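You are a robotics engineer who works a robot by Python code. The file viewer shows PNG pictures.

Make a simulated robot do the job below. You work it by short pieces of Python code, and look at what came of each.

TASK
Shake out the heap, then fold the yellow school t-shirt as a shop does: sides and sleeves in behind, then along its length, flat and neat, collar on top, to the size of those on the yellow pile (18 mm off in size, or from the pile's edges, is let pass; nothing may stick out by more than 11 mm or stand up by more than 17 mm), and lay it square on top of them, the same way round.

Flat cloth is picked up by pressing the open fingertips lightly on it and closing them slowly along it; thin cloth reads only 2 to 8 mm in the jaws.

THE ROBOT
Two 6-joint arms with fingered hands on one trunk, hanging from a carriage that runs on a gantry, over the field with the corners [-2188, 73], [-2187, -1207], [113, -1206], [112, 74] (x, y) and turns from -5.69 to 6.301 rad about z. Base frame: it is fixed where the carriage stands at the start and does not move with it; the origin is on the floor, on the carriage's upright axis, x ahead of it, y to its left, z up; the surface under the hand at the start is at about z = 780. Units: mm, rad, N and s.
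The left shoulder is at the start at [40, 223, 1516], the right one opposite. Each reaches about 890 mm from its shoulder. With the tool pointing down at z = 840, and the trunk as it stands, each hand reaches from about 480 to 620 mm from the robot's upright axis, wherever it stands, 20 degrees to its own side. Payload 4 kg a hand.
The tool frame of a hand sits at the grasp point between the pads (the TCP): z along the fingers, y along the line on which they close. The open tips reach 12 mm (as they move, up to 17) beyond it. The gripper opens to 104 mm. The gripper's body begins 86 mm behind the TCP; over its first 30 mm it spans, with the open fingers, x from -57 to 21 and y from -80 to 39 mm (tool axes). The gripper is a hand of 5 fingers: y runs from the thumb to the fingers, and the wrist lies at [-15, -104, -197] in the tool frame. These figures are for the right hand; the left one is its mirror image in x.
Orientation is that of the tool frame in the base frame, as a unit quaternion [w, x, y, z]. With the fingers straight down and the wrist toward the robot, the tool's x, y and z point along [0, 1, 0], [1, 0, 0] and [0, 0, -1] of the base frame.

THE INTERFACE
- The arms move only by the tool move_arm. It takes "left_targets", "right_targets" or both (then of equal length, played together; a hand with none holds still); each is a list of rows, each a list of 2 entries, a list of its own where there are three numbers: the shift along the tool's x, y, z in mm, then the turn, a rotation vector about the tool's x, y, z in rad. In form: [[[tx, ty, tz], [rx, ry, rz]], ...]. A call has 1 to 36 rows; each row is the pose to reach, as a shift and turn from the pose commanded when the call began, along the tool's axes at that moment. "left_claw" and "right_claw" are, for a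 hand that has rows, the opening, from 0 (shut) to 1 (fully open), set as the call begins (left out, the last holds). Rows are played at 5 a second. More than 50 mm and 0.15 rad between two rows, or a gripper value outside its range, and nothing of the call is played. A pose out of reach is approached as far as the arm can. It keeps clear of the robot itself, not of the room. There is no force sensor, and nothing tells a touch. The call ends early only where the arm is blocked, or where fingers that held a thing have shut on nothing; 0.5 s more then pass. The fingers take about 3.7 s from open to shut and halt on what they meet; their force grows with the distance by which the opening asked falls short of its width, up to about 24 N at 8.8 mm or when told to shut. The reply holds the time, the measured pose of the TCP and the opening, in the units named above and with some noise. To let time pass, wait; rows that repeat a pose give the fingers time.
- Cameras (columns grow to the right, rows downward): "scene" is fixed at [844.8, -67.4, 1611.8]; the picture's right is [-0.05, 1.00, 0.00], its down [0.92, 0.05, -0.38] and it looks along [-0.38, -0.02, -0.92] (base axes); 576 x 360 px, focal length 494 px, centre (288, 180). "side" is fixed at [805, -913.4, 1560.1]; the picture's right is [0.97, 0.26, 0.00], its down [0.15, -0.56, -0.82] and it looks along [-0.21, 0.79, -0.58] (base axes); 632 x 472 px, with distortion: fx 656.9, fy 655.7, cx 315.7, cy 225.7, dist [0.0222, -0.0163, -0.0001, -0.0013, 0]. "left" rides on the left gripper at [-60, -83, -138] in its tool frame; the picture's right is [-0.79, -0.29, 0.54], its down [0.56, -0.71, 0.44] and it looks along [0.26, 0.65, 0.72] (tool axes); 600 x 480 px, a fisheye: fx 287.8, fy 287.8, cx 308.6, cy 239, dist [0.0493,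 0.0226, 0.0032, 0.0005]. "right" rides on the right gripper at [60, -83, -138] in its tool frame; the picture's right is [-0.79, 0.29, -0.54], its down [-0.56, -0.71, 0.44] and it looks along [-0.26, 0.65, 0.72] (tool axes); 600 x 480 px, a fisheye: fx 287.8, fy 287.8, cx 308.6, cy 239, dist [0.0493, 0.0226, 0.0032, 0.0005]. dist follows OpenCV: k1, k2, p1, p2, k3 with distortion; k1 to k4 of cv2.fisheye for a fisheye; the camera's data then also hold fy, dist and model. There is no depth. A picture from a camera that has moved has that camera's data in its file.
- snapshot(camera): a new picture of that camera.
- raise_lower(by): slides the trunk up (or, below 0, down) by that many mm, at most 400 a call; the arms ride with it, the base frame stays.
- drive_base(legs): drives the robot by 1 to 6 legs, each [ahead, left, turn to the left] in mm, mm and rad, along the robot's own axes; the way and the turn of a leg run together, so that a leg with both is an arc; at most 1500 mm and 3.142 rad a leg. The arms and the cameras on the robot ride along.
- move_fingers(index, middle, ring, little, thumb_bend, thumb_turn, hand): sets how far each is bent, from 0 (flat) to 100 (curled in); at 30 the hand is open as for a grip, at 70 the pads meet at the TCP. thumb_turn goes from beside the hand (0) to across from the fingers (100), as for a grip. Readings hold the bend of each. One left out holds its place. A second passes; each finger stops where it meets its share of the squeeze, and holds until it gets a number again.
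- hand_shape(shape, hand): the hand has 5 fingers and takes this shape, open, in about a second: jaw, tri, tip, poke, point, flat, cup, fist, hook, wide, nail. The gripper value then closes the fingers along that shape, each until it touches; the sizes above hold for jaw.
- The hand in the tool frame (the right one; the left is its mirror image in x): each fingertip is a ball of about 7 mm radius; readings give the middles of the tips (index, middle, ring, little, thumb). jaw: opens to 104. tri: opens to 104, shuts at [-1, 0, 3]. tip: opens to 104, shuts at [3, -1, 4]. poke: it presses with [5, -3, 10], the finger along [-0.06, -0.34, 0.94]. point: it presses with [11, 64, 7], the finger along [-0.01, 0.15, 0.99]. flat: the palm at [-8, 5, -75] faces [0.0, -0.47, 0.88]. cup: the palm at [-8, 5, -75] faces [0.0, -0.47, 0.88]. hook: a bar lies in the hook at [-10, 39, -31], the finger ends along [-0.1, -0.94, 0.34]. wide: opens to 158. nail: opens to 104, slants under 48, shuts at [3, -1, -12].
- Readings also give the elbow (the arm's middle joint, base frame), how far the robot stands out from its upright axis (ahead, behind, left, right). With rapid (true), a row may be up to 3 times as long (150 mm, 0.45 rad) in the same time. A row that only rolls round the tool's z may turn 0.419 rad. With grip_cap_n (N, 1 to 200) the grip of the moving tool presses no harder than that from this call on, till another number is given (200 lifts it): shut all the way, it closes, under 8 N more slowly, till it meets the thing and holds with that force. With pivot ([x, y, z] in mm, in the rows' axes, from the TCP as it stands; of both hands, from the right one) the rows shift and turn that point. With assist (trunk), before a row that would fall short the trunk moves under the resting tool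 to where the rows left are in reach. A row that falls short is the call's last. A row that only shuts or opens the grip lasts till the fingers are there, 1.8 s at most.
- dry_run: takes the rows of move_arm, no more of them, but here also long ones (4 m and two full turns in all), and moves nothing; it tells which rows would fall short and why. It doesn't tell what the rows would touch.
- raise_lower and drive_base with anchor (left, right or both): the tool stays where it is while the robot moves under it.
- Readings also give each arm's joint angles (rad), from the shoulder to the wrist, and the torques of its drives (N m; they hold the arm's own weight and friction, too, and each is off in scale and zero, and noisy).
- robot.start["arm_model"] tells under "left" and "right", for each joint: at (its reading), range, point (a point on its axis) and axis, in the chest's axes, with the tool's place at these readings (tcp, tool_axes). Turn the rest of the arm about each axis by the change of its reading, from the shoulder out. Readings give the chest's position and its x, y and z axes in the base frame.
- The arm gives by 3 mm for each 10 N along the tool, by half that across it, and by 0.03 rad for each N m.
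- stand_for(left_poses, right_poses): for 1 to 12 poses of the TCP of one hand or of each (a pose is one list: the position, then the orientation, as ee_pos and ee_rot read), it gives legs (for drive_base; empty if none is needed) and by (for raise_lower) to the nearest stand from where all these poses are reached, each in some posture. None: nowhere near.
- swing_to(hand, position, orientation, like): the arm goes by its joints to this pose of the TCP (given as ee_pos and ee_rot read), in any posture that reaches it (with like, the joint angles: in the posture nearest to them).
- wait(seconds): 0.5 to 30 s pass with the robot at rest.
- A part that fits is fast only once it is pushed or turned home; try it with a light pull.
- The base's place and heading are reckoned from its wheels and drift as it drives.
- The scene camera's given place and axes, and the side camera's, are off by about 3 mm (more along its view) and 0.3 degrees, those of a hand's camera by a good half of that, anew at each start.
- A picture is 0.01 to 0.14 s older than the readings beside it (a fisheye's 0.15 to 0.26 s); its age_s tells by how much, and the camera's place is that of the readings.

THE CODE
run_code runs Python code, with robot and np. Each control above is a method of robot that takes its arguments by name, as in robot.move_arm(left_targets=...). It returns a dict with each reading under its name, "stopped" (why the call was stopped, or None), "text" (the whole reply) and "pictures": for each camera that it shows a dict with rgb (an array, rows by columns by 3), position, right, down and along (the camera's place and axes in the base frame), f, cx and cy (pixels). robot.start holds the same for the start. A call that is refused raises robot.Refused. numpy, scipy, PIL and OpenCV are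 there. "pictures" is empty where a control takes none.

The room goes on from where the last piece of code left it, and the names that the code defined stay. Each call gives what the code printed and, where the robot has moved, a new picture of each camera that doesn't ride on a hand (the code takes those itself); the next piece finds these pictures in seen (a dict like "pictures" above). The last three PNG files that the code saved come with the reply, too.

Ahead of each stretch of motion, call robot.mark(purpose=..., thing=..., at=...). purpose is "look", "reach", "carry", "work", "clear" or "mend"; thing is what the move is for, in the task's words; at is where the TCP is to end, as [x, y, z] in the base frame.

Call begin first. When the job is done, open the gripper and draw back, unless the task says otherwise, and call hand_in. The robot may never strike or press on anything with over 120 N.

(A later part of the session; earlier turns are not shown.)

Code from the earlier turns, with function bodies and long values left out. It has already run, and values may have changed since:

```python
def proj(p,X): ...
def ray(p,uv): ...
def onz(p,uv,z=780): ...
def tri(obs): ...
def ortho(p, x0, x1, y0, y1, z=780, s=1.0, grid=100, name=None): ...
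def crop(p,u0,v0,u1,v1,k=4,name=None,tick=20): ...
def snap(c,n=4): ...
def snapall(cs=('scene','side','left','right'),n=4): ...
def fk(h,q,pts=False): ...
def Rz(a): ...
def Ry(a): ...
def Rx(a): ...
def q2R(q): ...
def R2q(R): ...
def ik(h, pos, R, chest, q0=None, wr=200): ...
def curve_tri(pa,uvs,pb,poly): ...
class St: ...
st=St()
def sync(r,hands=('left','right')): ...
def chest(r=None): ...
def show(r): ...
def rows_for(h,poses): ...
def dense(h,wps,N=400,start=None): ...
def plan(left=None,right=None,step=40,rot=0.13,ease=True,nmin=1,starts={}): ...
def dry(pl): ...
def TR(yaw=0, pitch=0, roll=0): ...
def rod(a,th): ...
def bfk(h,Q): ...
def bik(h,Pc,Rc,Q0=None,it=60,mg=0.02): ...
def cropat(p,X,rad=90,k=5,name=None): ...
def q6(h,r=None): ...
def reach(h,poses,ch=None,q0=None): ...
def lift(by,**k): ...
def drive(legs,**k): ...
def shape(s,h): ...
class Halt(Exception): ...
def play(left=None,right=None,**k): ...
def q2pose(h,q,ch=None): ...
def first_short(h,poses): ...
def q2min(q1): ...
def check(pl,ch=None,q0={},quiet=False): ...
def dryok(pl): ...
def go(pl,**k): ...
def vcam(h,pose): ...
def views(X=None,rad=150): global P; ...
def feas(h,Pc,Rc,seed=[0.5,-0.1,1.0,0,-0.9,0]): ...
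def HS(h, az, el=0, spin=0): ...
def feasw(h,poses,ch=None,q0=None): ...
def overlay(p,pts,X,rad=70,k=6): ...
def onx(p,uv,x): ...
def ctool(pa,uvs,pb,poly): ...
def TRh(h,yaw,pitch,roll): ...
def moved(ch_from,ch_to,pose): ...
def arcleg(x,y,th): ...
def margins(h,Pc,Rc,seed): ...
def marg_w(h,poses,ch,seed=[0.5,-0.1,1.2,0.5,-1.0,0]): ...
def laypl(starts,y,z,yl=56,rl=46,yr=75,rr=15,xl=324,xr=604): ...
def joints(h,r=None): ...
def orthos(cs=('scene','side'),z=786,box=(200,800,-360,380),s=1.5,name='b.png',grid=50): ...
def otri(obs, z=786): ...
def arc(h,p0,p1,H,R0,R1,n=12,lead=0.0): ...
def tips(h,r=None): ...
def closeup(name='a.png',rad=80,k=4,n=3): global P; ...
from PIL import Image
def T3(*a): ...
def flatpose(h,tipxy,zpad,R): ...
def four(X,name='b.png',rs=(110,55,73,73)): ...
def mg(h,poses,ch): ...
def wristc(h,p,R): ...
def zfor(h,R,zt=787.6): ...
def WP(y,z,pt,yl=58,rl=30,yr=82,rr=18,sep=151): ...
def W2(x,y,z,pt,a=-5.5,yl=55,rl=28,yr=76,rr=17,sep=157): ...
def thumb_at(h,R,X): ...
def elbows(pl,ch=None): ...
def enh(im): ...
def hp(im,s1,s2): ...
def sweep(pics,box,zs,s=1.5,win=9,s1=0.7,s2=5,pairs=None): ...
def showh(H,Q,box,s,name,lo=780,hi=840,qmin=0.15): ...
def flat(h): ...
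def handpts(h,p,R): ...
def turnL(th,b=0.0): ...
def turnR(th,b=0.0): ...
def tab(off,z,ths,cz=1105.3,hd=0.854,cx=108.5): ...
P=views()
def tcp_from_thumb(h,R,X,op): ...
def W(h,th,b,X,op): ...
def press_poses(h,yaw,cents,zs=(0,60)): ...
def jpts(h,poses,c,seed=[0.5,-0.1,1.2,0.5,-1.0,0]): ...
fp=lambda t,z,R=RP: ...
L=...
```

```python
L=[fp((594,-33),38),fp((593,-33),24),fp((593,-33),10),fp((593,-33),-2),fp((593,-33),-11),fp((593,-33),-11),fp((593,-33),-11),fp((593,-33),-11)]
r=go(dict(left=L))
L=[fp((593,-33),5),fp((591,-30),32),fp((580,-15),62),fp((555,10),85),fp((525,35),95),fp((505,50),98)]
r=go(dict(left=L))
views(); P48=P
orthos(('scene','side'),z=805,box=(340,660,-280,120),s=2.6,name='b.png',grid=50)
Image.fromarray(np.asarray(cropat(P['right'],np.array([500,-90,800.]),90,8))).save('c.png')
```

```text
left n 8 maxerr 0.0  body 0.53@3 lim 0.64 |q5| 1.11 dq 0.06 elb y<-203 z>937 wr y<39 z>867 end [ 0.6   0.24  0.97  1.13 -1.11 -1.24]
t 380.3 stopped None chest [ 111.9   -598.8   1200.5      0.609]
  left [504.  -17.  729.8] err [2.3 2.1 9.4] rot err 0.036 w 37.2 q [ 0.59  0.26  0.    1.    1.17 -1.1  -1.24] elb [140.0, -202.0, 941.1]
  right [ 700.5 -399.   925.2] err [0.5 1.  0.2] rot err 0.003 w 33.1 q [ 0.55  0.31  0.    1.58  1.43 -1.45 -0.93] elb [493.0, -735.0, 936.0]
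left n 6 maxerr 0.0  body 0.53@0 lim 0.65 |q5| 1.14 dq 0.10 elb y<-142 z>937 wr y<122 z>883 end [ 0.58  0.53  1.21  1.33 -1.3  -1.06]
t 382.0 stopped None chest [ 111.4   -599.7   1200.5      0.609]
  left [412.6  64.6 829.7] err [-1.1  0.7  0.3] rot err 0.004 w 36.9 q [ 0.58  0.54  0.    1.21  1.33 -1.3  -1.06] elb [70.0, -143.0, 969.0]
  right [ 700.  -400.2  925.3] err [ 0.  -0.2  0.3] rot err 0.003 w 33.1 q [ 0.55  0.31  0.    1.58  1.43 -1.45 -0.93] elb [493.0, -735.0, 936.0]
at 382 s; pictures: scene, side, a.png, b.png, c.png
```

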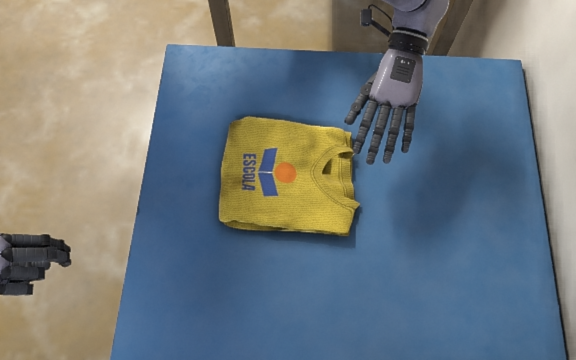

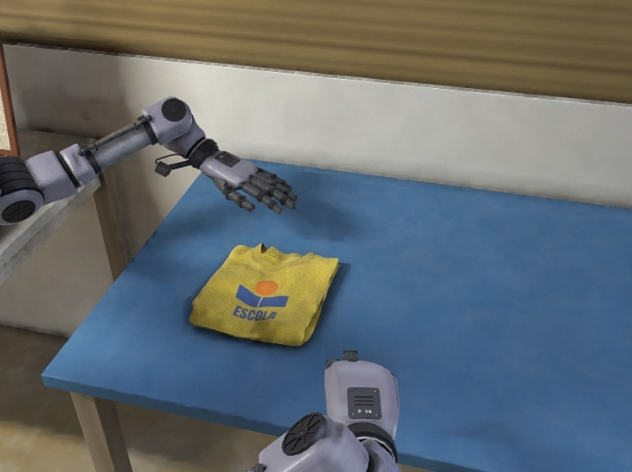

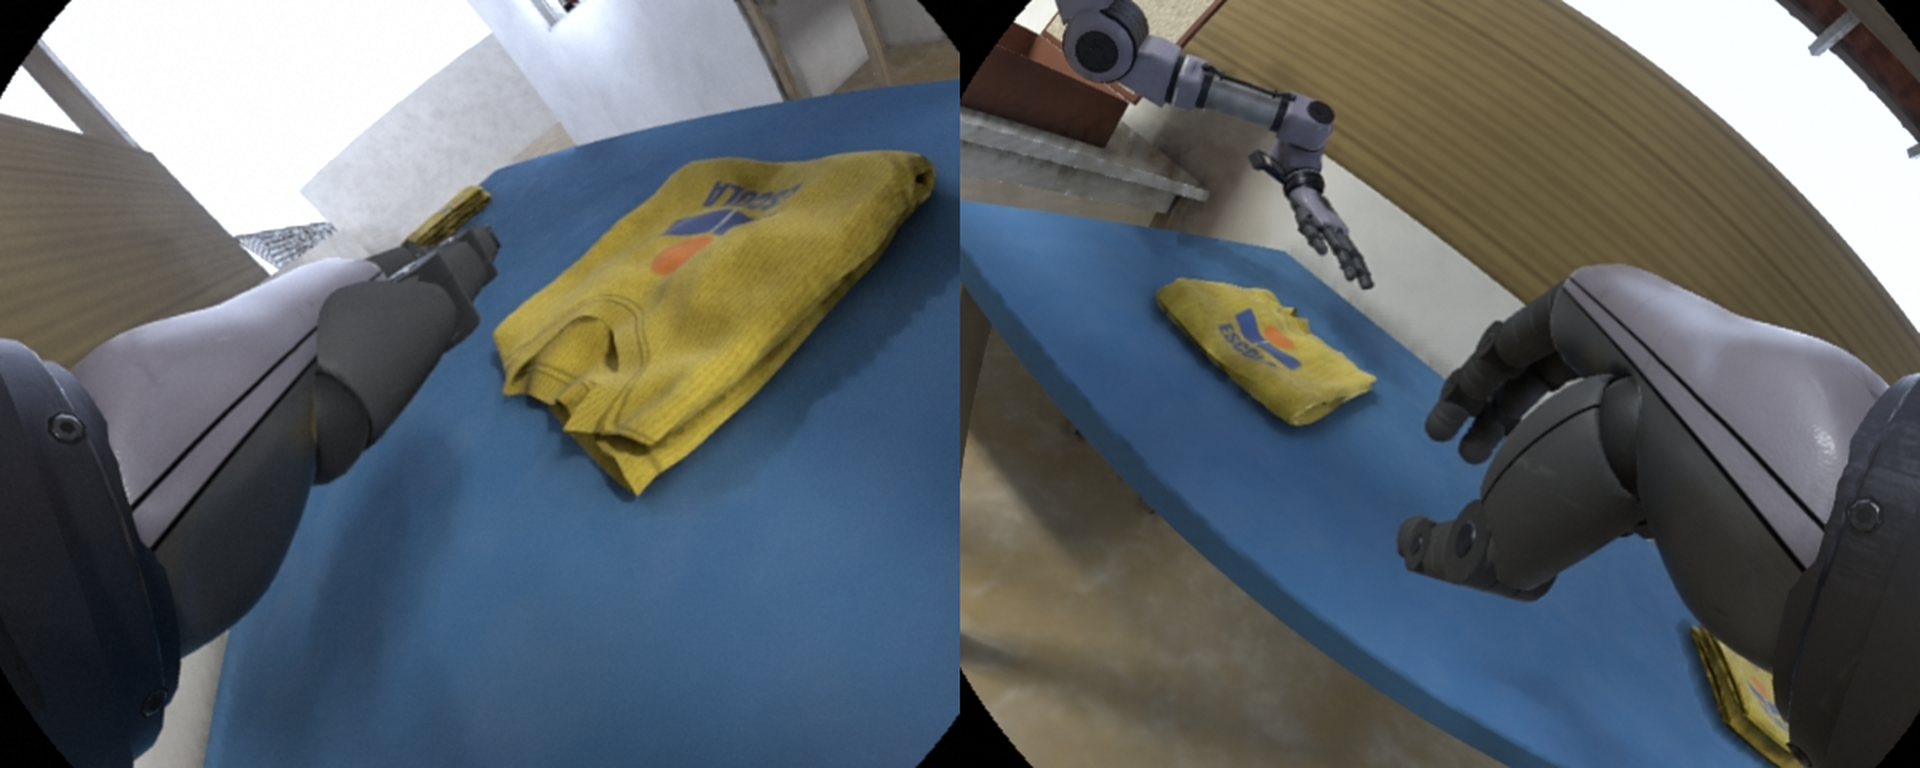

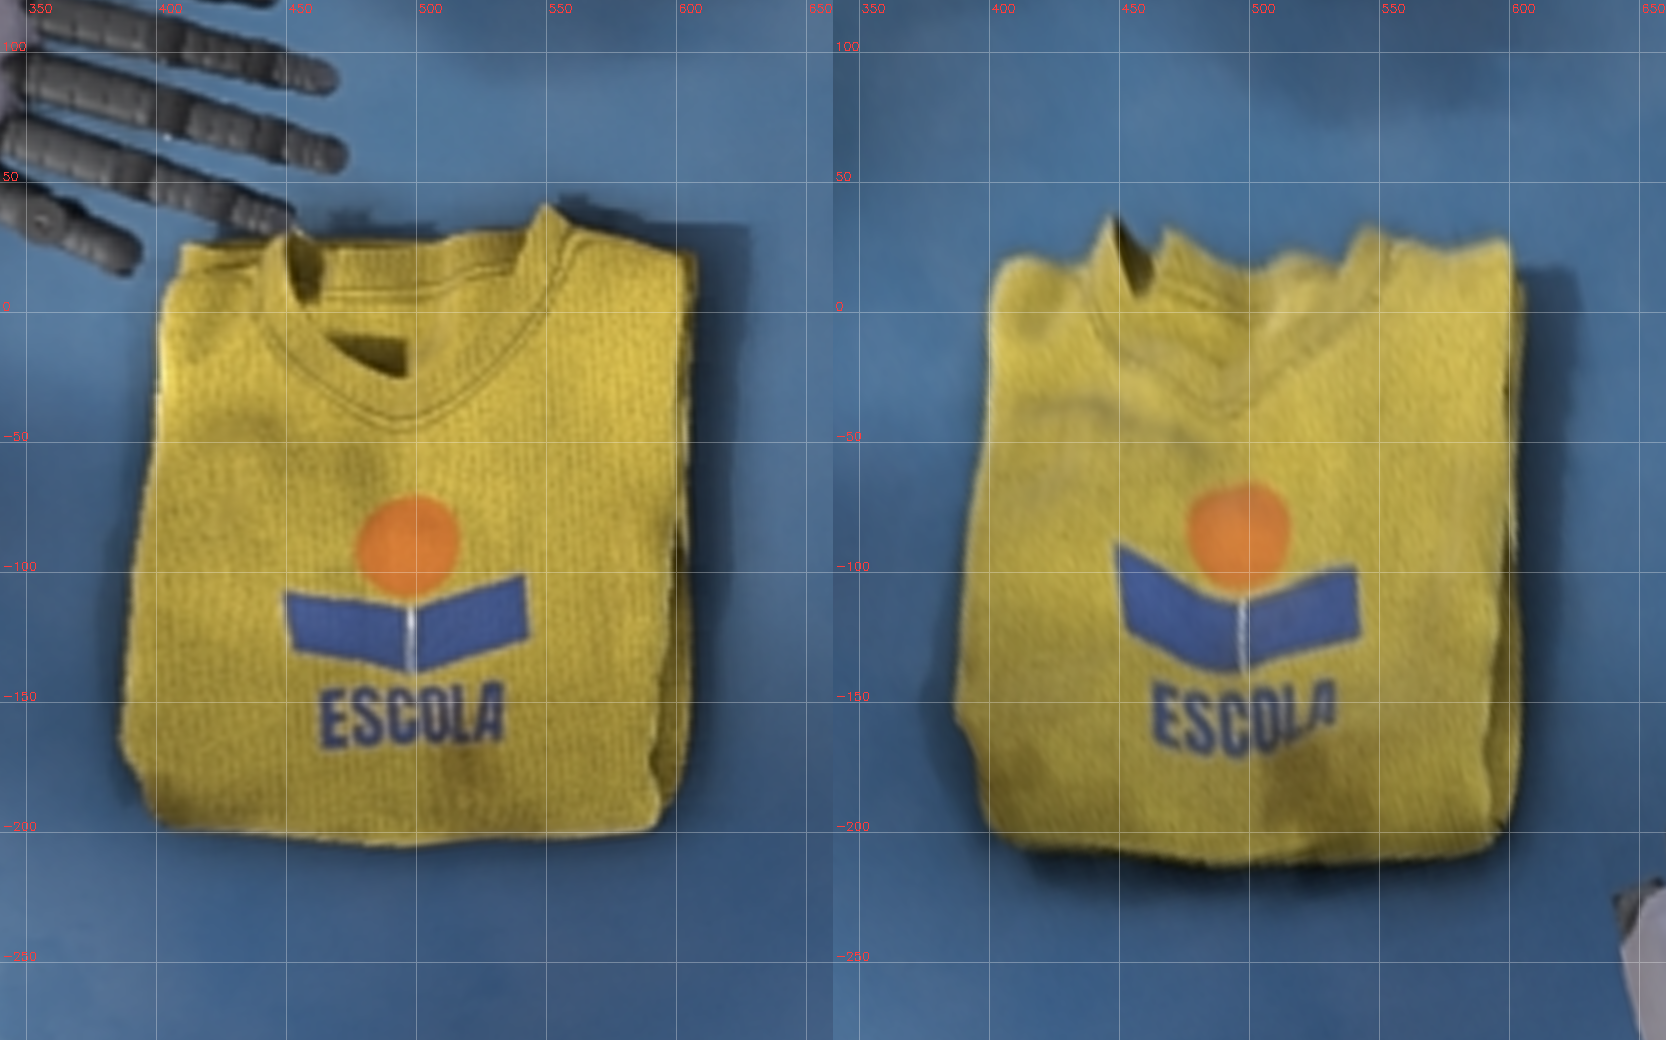

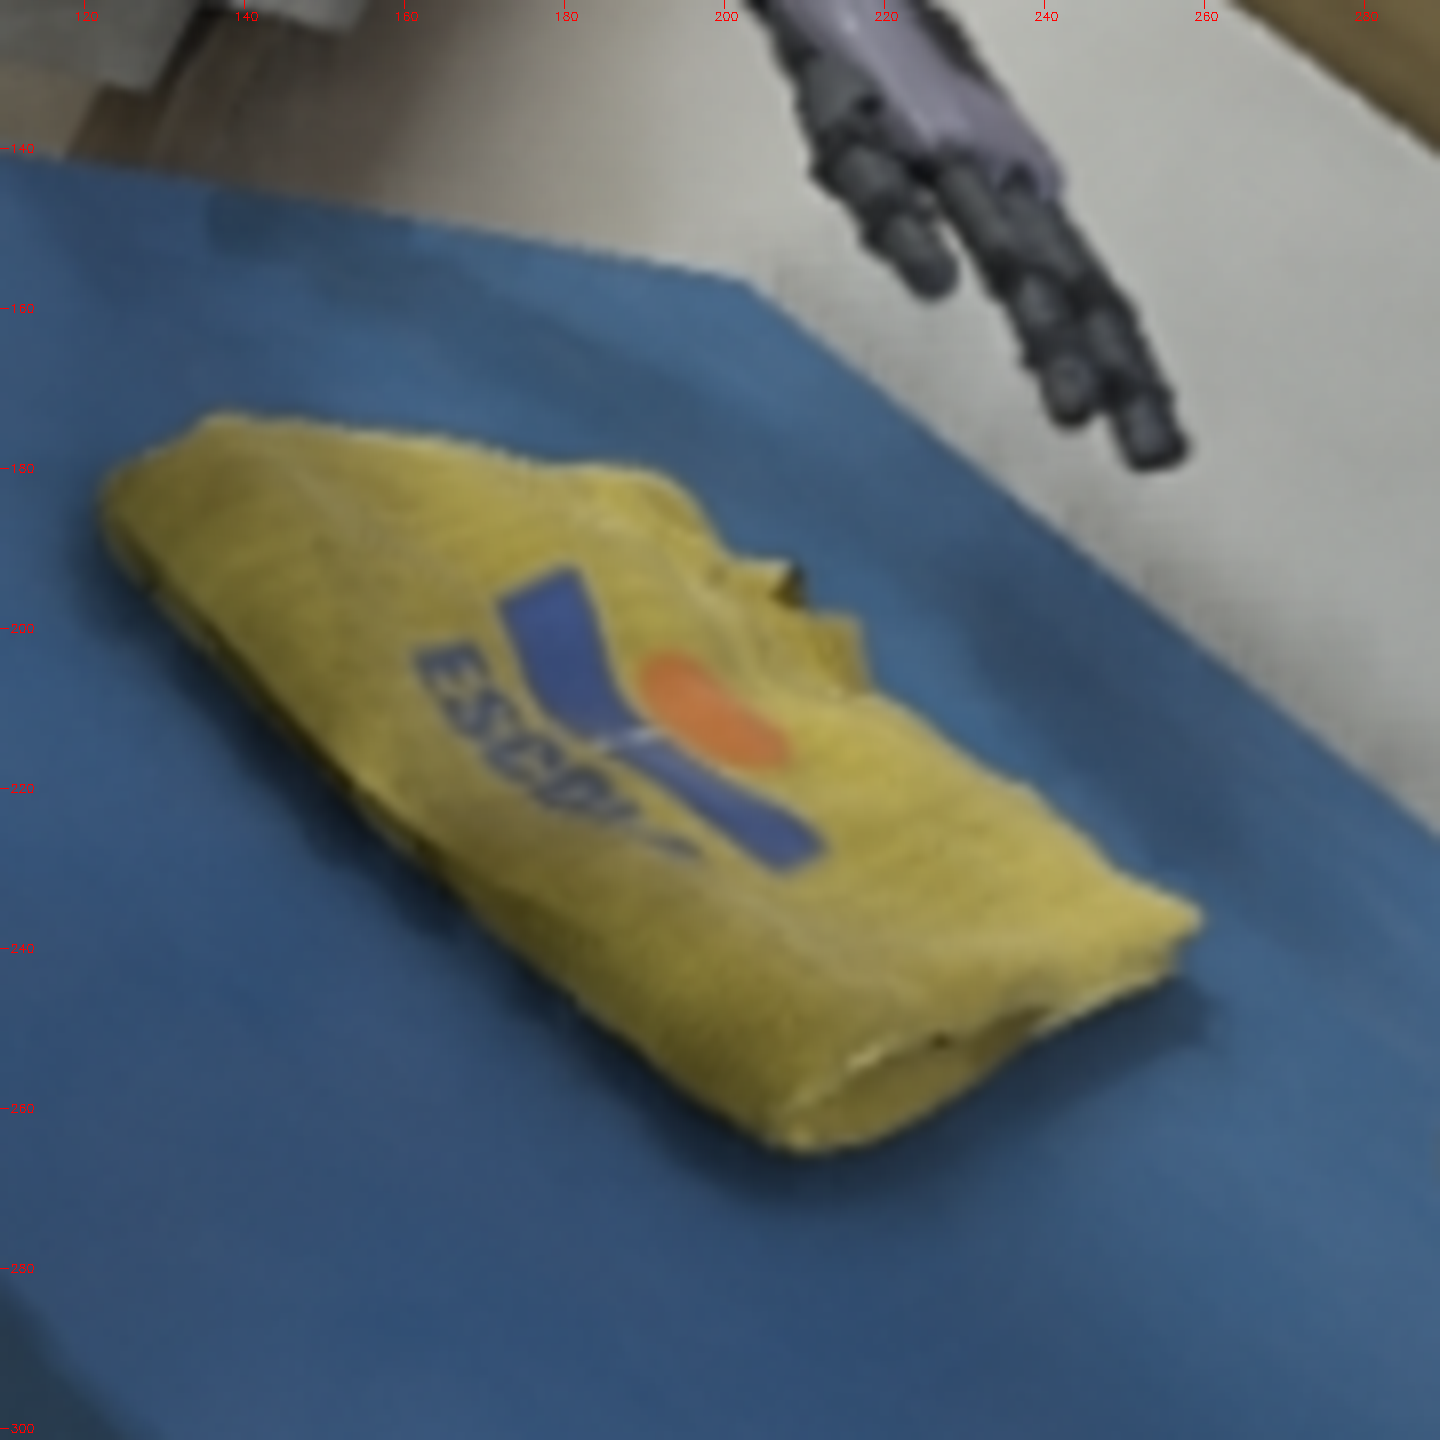

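```python
res=[]
for hd in (35,20,5,-10,-25,-40):
  for cx in (0,60,111):
    for cy in (-600,-500,-400,-300,-200,-100):
      for cz in (1200,):
        c=(cx,cy,cz,np.radians(hd)); ys=[0,-15,-30,-45]; ps=[]
        xs=(550,650,750,850,950)
        for yaw in ys:
            ps+=[flatpose('left',(x,-95),0,TRh('left',yaw-5*(x>600),21,0))[:2] for x in xs]
        m=mg('left',ps,c).reshape(len(ys),-1)
        for i,yaw in enumerate(ys): res.append((round(float(m[i,:4].min()),2),hd,cx,cy,cz,yaw,m[i].round(2).tolist()))
res.sort(reverse=True)
for r_ in res[:20]: print(r_)
# farthest flat fingertip over the pile
for cz in (950,1000,1050,1100,1200):
  out=[]
  for pit in (21,28,35):
    best=(0,)
    for hd in (-60,-68,-75,-80):
      for cy in (-120,-80,-40,0,40):
        xs=np.arange(1180,1300,5); R=TRh('left',0,pit,0)
        ps=[flatpose('left',(x,-85),42,R)[:2] for x in xs]
        m,Q,J=marg_w('left',ps,(112,cy,cz,np.radians(hd)),[1.2,1.3,0.5,1.5,-0.8,-1.0])
        ok=(m>-0.3)
        if ok.any() and xs[ok].max()>best[0]: best=(int(xs[ok].max()),hd,cy,Q[ok][-1].round(2).tolist())
    print(cz,pit,best)
```

```text
(0.44, 5, 60, -400, 1200, -15, [0.44, 0.64, 0.65, 0.51, -1.0])
(0.44, -40, 0, -200, 1200, 0, [0.44, 0.56, 0.56, 0.45, 0.26])
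(0.42, -10, 0, -200, 1200, -30, [0.42, 0.68, 0.65, 0.43, -1.0])
(0.42, -10, 0, -300, 1200, -15, [0.43, 0.52, 0.52, 0.42, -1.0])
(0.4, 20, 111, -400, 1200, -15, [0.44, 0.58, 0.43, 0.4, -1.0])
(0.4, 20, 111, -500, 1200, 0, [0.5, 0.69, 0.63, 0.4, -1.0])
(0.39, -25, 0, -200, 1200, -15, [0.39, 0.44, 0.44, 0.39, 0.16])
(0.38, 5, 60, -400, 1200, 0, [0.42, 0.58, 0.54, 0.38, -1.0])
(0.38, -25, 0, -100, 1200, -45, [0.38, 0.57, 0.62, 0.55, -1.0])
(0.36, -25, 0, -300, 1200, 0, [0.44, 0.44, 0.43, 0.36, 0.12])
(0.35, 5, 111, -200, 1200, -45, [0.35, 0.65, 0.63, 0.47, -1.0])
(0.35, 5, 111, -400, 1200, -15, [0.35, 0.57, 0.66, 0.61, -1.0])
(0.35, 5, 60, -500, 1200, 0, [0.35, 0.48, 0.51, 0.38, -1.0])
(0.34, 5, 111, -400, 1200, -30, [0.34, 0.68, 0.81, 0.52, -1.0])
(0.34, -10, 60, -200, 1200, -45, [0.34, 0.64, 0.81, 0.54, -1.0])
(0.34, -25, 60, -300, 1200, 0, [0.34, 0.41, 0.44, 0.41, 0.3])
(0.33, 5, 111, -400, 1200, 0, [0.33, 0.53, 0.57, 0.48, 0.2])
(0.32, -10, 60, -300, 1200, -15, [0.32, 0.48, 0.53, 0.5, 0.23])
(0.32, -10, 0, -400, 1200, 0, [0.37, 0.42, 0.42, 0.32, -1.0])
(0.31, 5, 111, -300, 1200, -30, [0.31, 0.58, 0.84, 0.75, -1.0])
950 21 (1265, -80, -120, [-0.53, 1.59, 0.45, 1.56, -0.41, 0.59])
950 28 (1270, -80, -120, [-0.16, 1.44, 0.43, 0.98, -0.34, 0.76])
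950 35 (1265, -75, -120, [0.79, 1.21, 0.17, 0.22, -0.22, 0.53])
1000 21 (1260, -80, -120, [-0.07, 1.41, 0.42, 1.07, -0.45, 0.59])
1000 28 (1260, -75, -120, [0.58, 1.22, 0.29, 0.44, -0.35, 0.52])
1000 35 (1255, -80, -120, [0.38, 1.23, 0.1, 0.3, -0.07, 0.86])
1050 21 (1250, -80, -120, [0.14, 1.3, 0.33, 0.91, -0.4, 0.51])
1050 28 (1250, -80, -120, [0.14, 1.23, 0.27, 0.62, -0.21, 0.78])
1050 35 (1200, -60, 0, [0.86, 0.71, 0.29, -0.9, -0.34, 1.46])
1100 21 (1235, -75, -120, [0.51, 1.14, 0.23, 0.55, -0.34, 0.48])
1100 28 (1230, -80, -120, [0.38, 1.15, 0.06, 0.57, -0.08, 0.58])
1100 35 (1215, -68, -40, [0.9, 1.02, 0.1, 2.66, 0.13, -2.04])
1200 21 (1195, -75, -120, [0.34, 0.99, 0.16, 0.24, -0.13, 0.91])
1200 28 (0,)
1200 35 (1180, -68, -120, [0.49, 0.96, 0.26, 2.15, 0.17, -1.2])
at 382 s; pictures: none, as the robot has not moved
```

```python
print(chest(), st.r['left_ee_pos'], st.r['right_ee_pos'])
c=(111,-400,1200.5,np.radians(8))
for yaw in (-5,-10,-15):
    ps=[flatpose('left',(x,-98),z,TRh('left',yaw-5*min(1,max(0,(x-550)/200)),21,0))[:2] for x,z in ((550,70),(550,0),(650,0),(750,0),(850,0),(850,70))]
    m,Q,J=jpts('left',ps,c); print(yaw,m.round(2),J[:,2].round().astype(int).tolist())
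```

```text
(111.4, -599.7, 1200.5, 0.6088335012821995) [412.6, 64.6, 829.7] [700.0, -400.2, 925.3]
-5 [0.13 0.33 0.55 0.63 0.52 0.71] [[-9, -151, 881], [-14, -161, 882], [90, -157, 857], [193, -150, 864], [293, -149, 903], [296, -150, 904]]
-10 [0.15 0.34 0.56 0.66 0.57 0.75] [[-15, -97, 892], [-16, -121, 887], [91, -126, 860], [197, -127, 867], [299, -131, 909], [301, -130, 910]]
-15 [0.17 0.35 0.58 0.7  0.62 0.78] [[-16, -48, 909], [-14, -82, 895], [94, -97, 865], [203, -105, 872], [308, -113, 918], [307, -112, 917]]
at 382 s; pictures: none, as the robot has not moved
```

```python
robot.mark(purpose='reach',thing='yellow school t-shirt',at=[460,-92,728])
drive([arcleg(111,-400,np.radians(8))])
RD1=TRh('left',-10,21,0)
fq=lambda t,z,R=RD1: flatpose('left',t,z,R)[:2]
pl=plan(left=[fq((660,-50),85,TRh('left',-24,21,0)),fq((565,-96),62),fq((552,-100),42)],step=45,rot=0.13)
elbows(pl)
r=go(pl)
r=go(dict(left=[fq((552,-100),28),fq((552,-100),14),fq((552,-100),3),fq((552,-100),-4)]))
views()
orthos(('scene','side'),z=800,box=(340,660,-280,120),s=2.6,name='b.png',grid=50)
print(np.round(tips('left')),st.r['left_bend'])
```

```text
t 384.1 stopped None chest [ 110.1   -397.4   1200.4      0.138]
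  left [680.   57.5 829.7] err [0. 0. 0.] rot err 0.000 w 36.9 q [ 0.58  0.53  0.    1.21  1.33 -1.3  -1.06] elb [280.0, 28.0, 969.0]
  right [ 725.1 -486.4  925.3] err [0. 0. 0.] rot err 0.000 w 33.1 q [ 0.55  0.31  0.    1.58  1.43 -1.45 -0.93] elb [388.0, -691.0, 936.0]
left elbow [[250, 30, 952], [194, 32, 931], [145, 27, 919], [102, 12, 908], [64, -12, 899], [28, -51, 889], [-2, -107, 883], [-14, -115, 886]]
left n 8 maxerr 0.0  body 0.41@7 lim 0.20 |q5| 0.82 dq 0.27 elb y<32 z>883 wr y<163 z>920 end [-0.47  0.22  2.29  0.39 -0.82 -0.22]
t 386.2 stopped None chest [ 110.    -397.5   1200.4      0.138]
  left [459.6 -94.  773.3] err [-0.2  0.1 -0.1] rot err 0.004 w 36.9 q [-0.47  0.22  0.    2.29  0.4  -0.81 -0.22] elb [-15.0, -112.0, 887.0]
  right [ 725.1 -486.9  925.3] err [ 0.  -0.5  0. ] rot err 0.002 w 33.1 q [ 0.55  0.31  0.    1.58  1.43 -1.45 -0.93] elb [388.0, -691.0, 936.0]
left n 4 maxerr 0.0  body 0.37@3 lim 0.26 |q5| 0.71 dq 0.04 elb y<-119 z>884 wr y<-50 z>874 end [-0.46  0.18  2.16  0.44 -0.71 -0.33]
t 387.3 stopped None chest [ 110.1   -397.2   1200.5      0.138]
  left [461.5 -93.4 733.2] err [1.7 0.7 5.8] rot err 0.029 w 37.2 q [-0.47  0.19  0.    2.17  0.45 -0.68 -0.34] elb [-16.0, -124.0, 886.0]
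  right [ 725.1 -486.5  925.1] err [ 0.  -0.1 -0.2] rot err 0.002 w 33.1 q [ 0.55  0.31  0.    1.58  1.43 -1.45 -0.93] elb [388.0, -691.0, 936.0]
[[ 537. -123.  794.]
 [ 552. -101.  796.]
 [ 488. -139.  798.]] [0.0, 0.0, 0.0, 2.0, 72.0, 0.0]
at 387 s; pictures: scene, side, a.png, b.png
```

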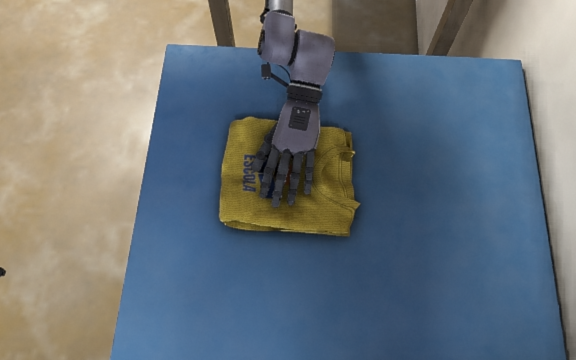

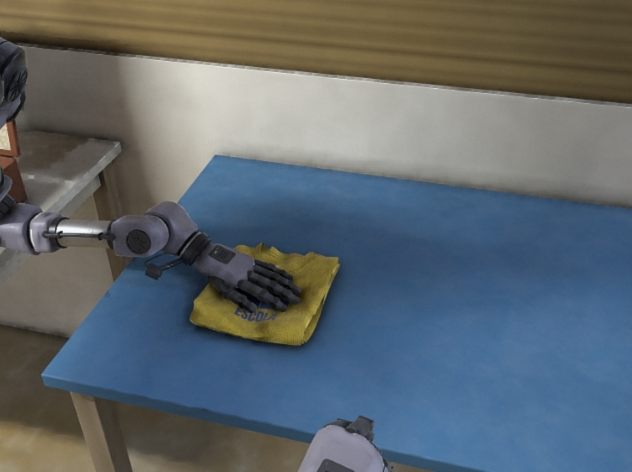

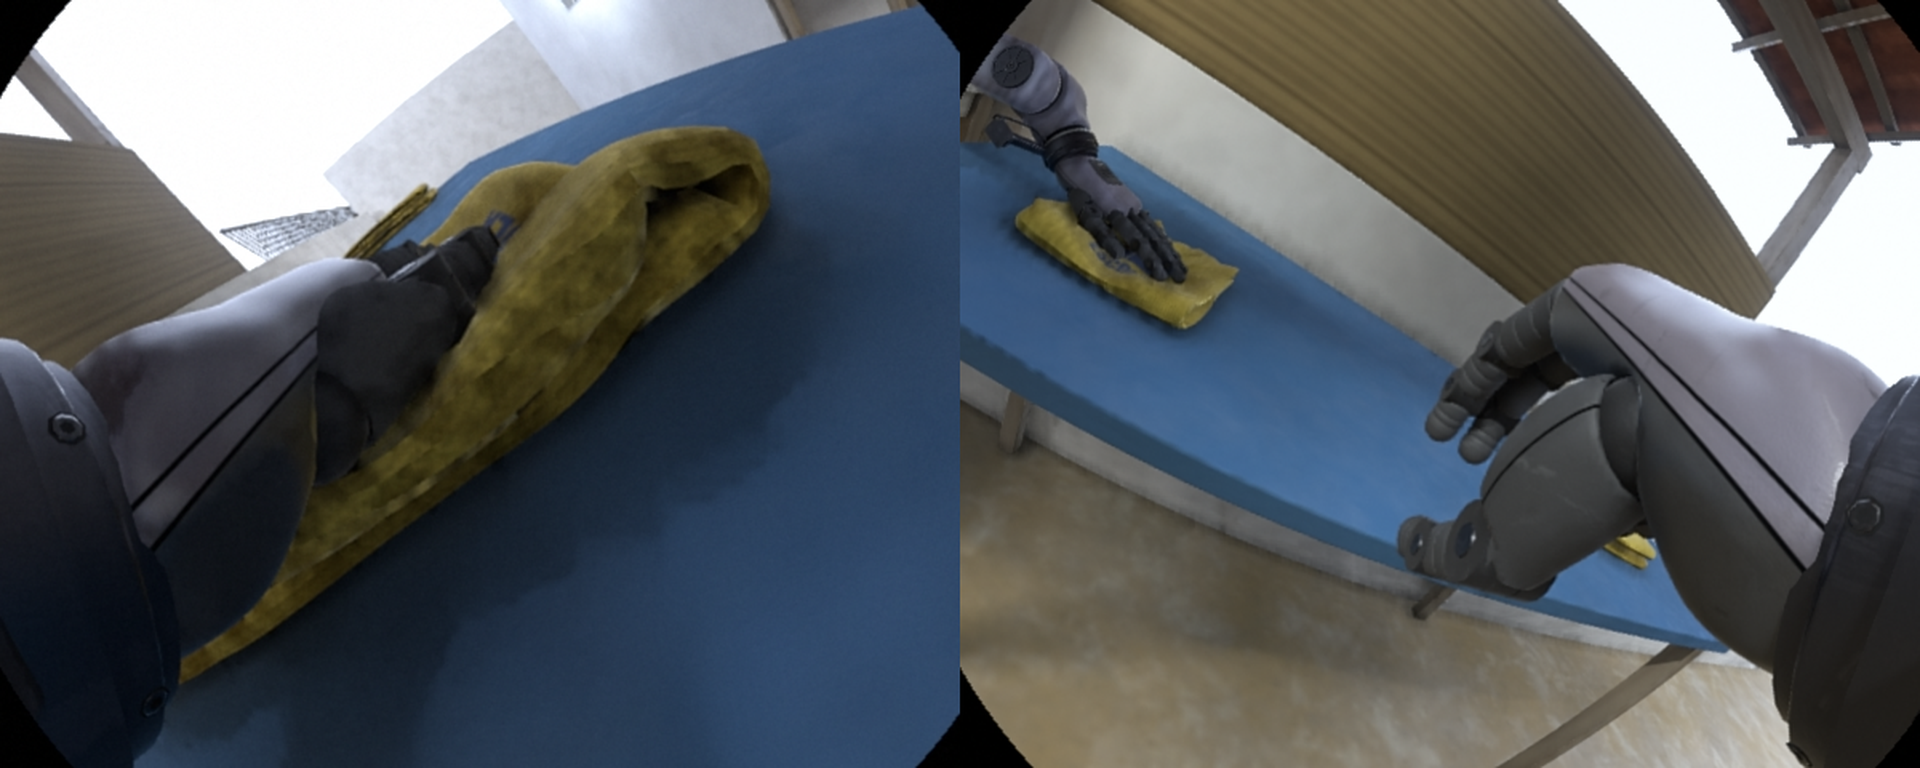

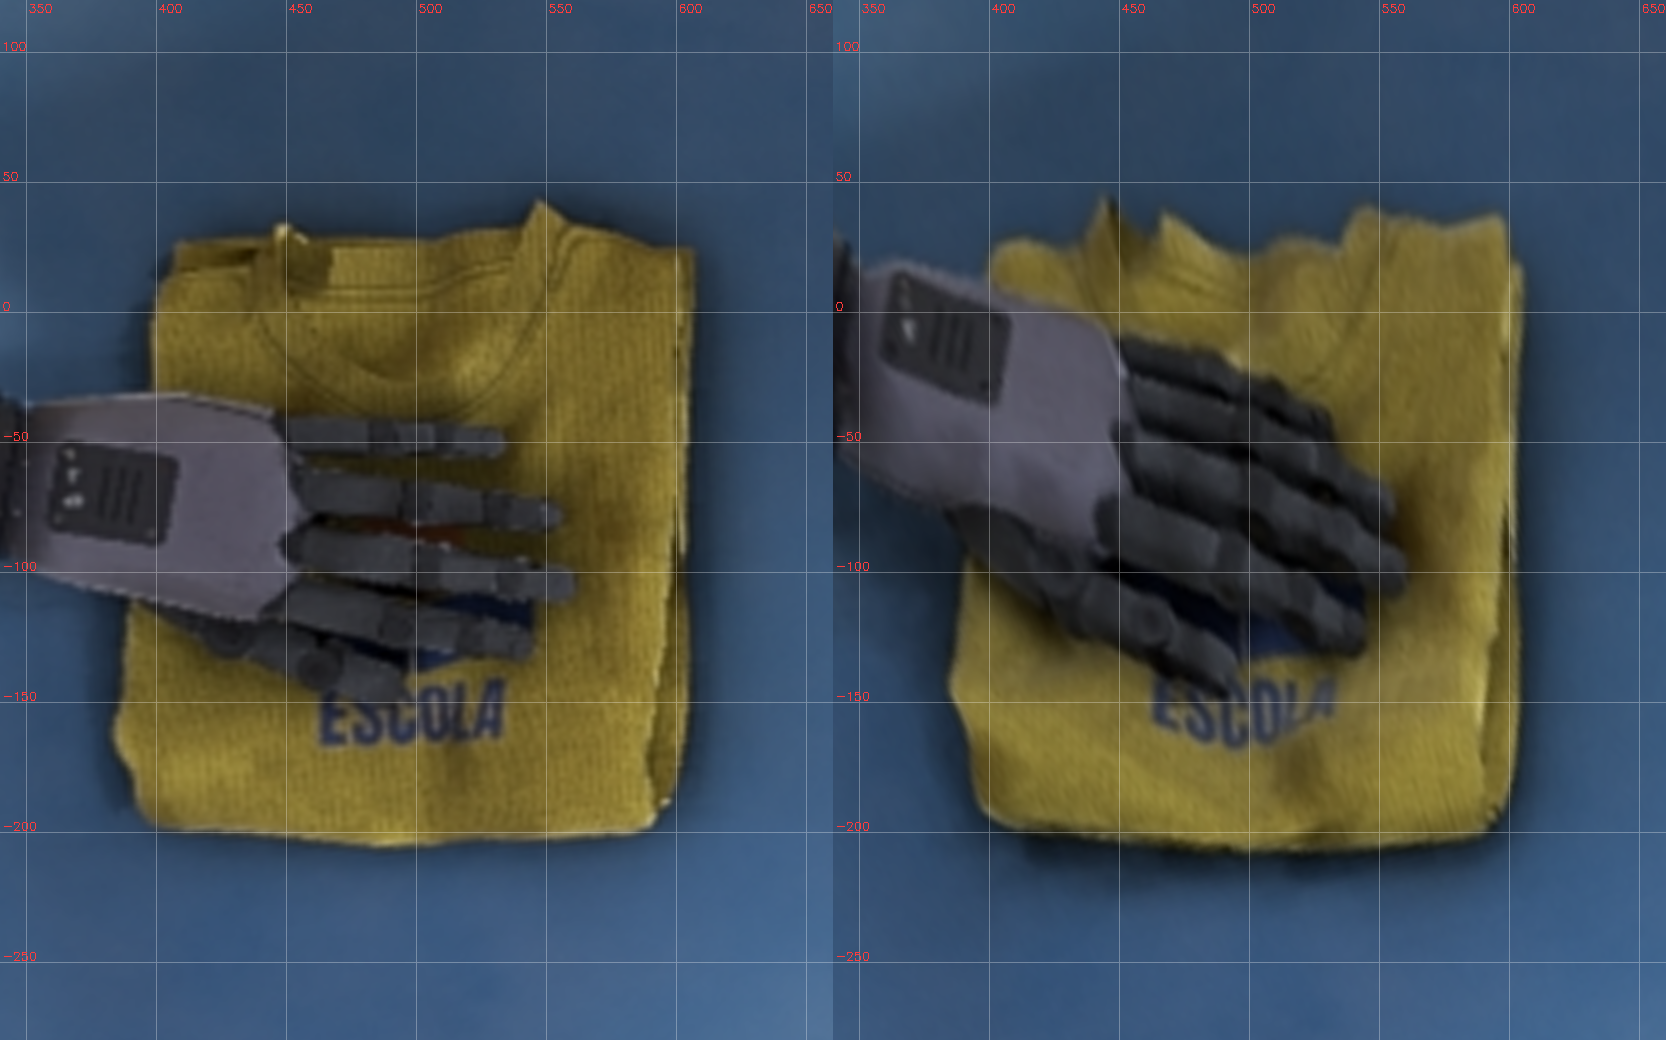

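```python
robot.mark(purpose='carry',thing='yellow school t-shirt',at=[760,-88,728])
r=go(dict(left=[fq((552+d,-100),-4) for d in (4,12,24,38,52,63,70)]))
views()
orthos(('scene','side'),z=800,box=(410,730,-280,120),s=2.6,name='b.png',grid=50)
```

```text
left n 7 maxerr 0.0  body 0.30@6 lim 0.36 |q5| 0.71 dq 0.04 elb y<-128 z>861 wr y<-50 z>874 end [-0.24  0.11  2.02  0.42 -0.8  -0.36]
t 389.1 stopped None chest [ 110.1   -397.1   1200.4      0.138]
  left [530.5 -93.4 733.2] err [0.7 0.7 5.8] rot err 0.033 w 37.2 q [-0.26  0.12  0.    2.03  0.44 -0.77 -0.38] elb [57.0, -139.0, 862.0]
  right [ 725.1 -486.3  925.2] err [ 0.   0.1 -0.1] rot err 0.002 w 33.1 q [ 0.55  0.31  0.    1.58  1.43 -1.45 -0.93] elb [388.0, -691.0, 936.0]
at 389 s; pictures: scene, side, a.png, b.png
```

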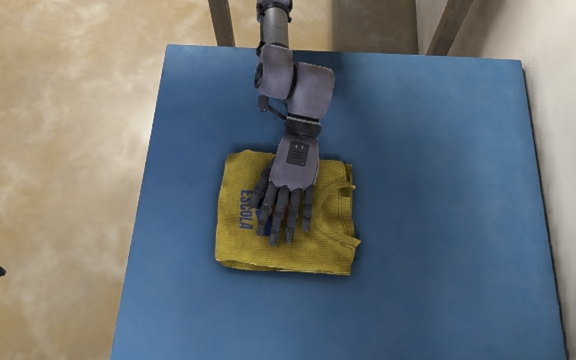

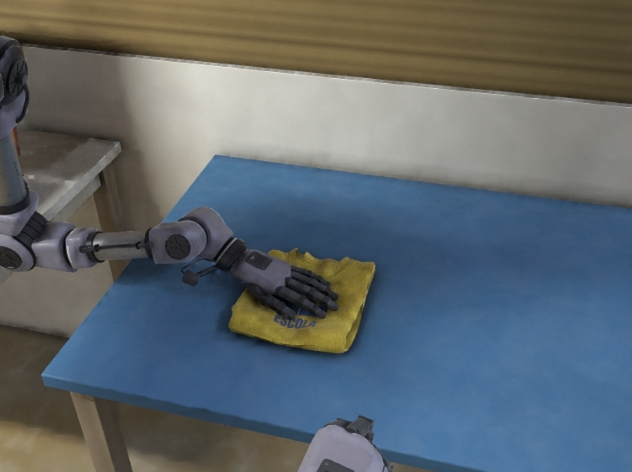

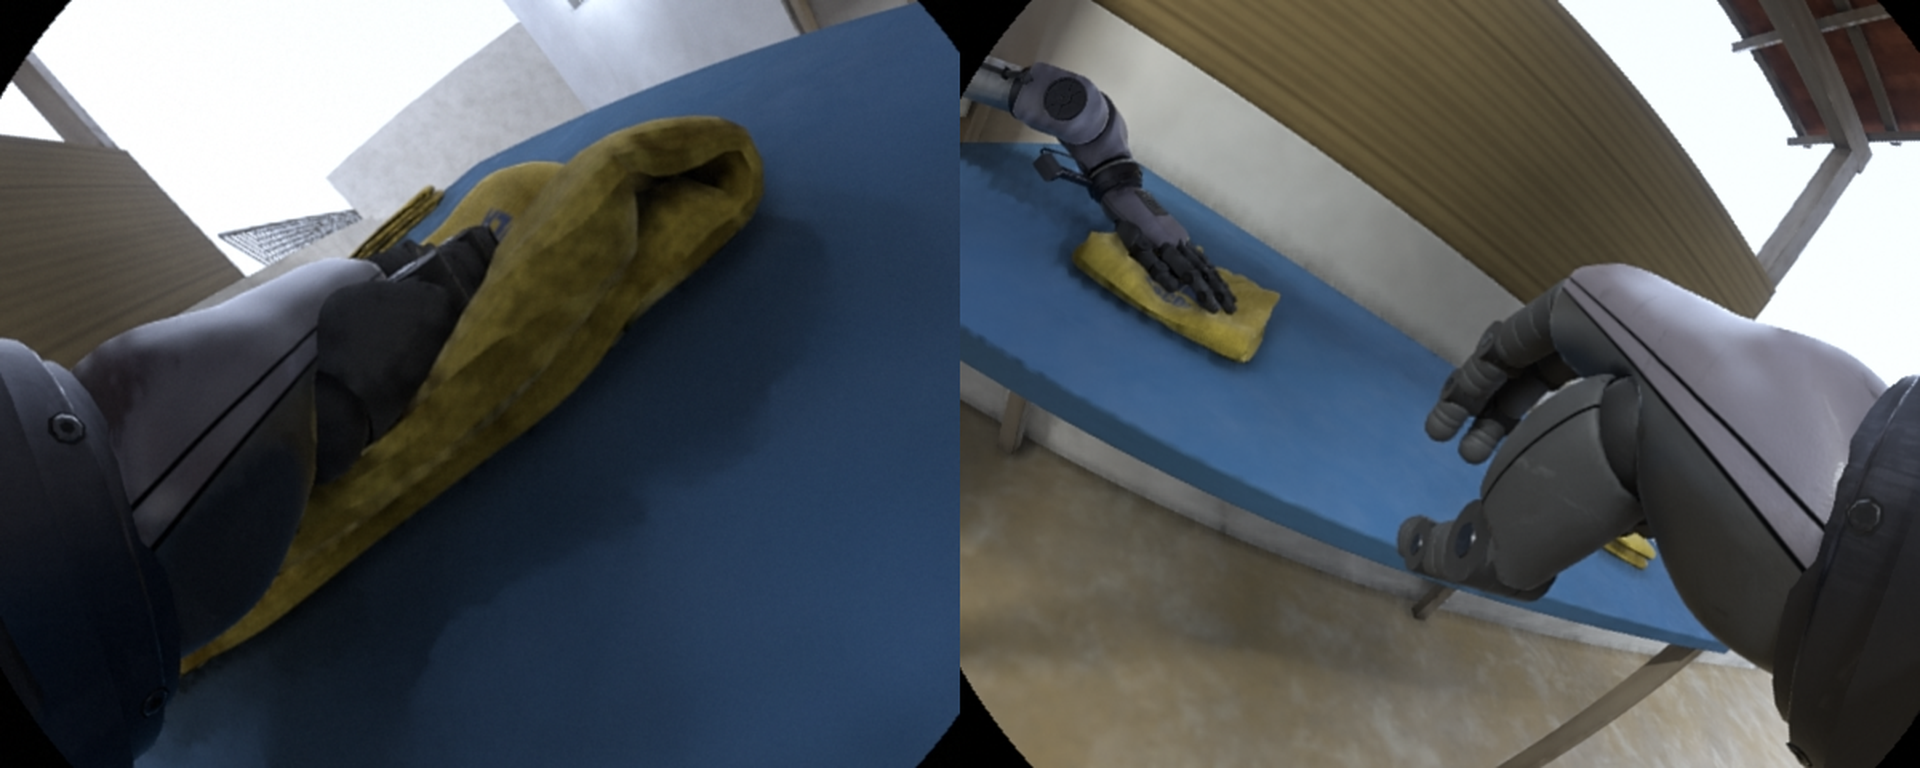

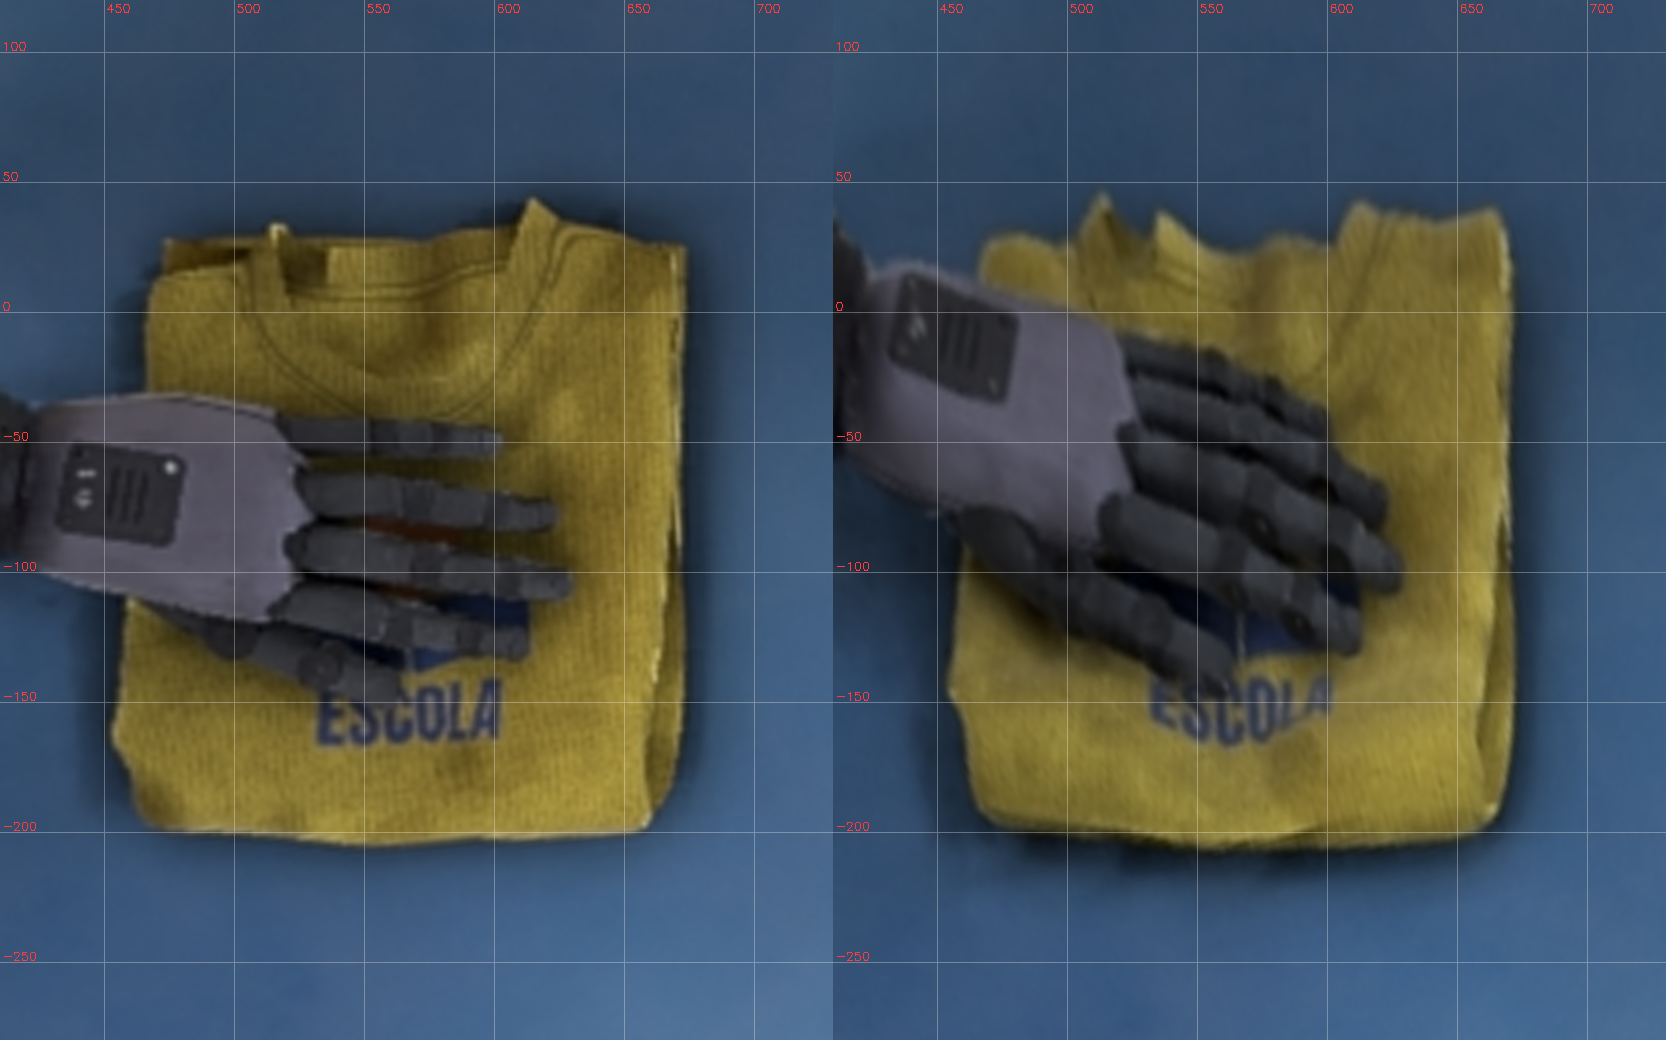

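```python
RD2=TRh('left',-13,21,0)
pl=plan(left=[fq((826,-100),-4,RD2)],step=22,rot=0.05)
pl['left']+= [fq((826,-100),6,RD2),fq((826,-100),30,RD2),fq((830,-100),62,RD2),fq((840,-100),92,RD2),fq((848,-100),108,RD2)]
r=go(pl)
views(); P49=P
orthos(('scene','side'),z=800,box=(610,930,-280,120),s=2.6,name='b.png',grid=50)
```

```text
left n 16 maxerr 0.0  body 0.23@7 lim 0.42 |q5| 0.77 dq 0.09 elb y<-138 z>856 wr y<-37 z>874 end [ 0.48  0.02  1.5   0.38 -1.03 -0.39]
t 392.9 stopped None chest [ 109.9   -397.4   1200.4      0.138]
  left [756.1 -89.6 840. ] err [-0.1 -0.3  0.6] rot err 0.005 w 36.9 q [ 0.48  0.02  0.    1.5   0.39 -1.03 -0.39] elb [303.0, -137.0, 910.0]
  right [ 724.9 -486.7  925.3] err [-0.2 -0.3  0. ] rot err 0.002 w 33.1 q [ 0.55  0.31  0.    1.58  1.43 -1.45 -0.93] elb [388.0, -691.0, 936.0]
at 393 s; pictures: scene, side, a.png, b.png
```

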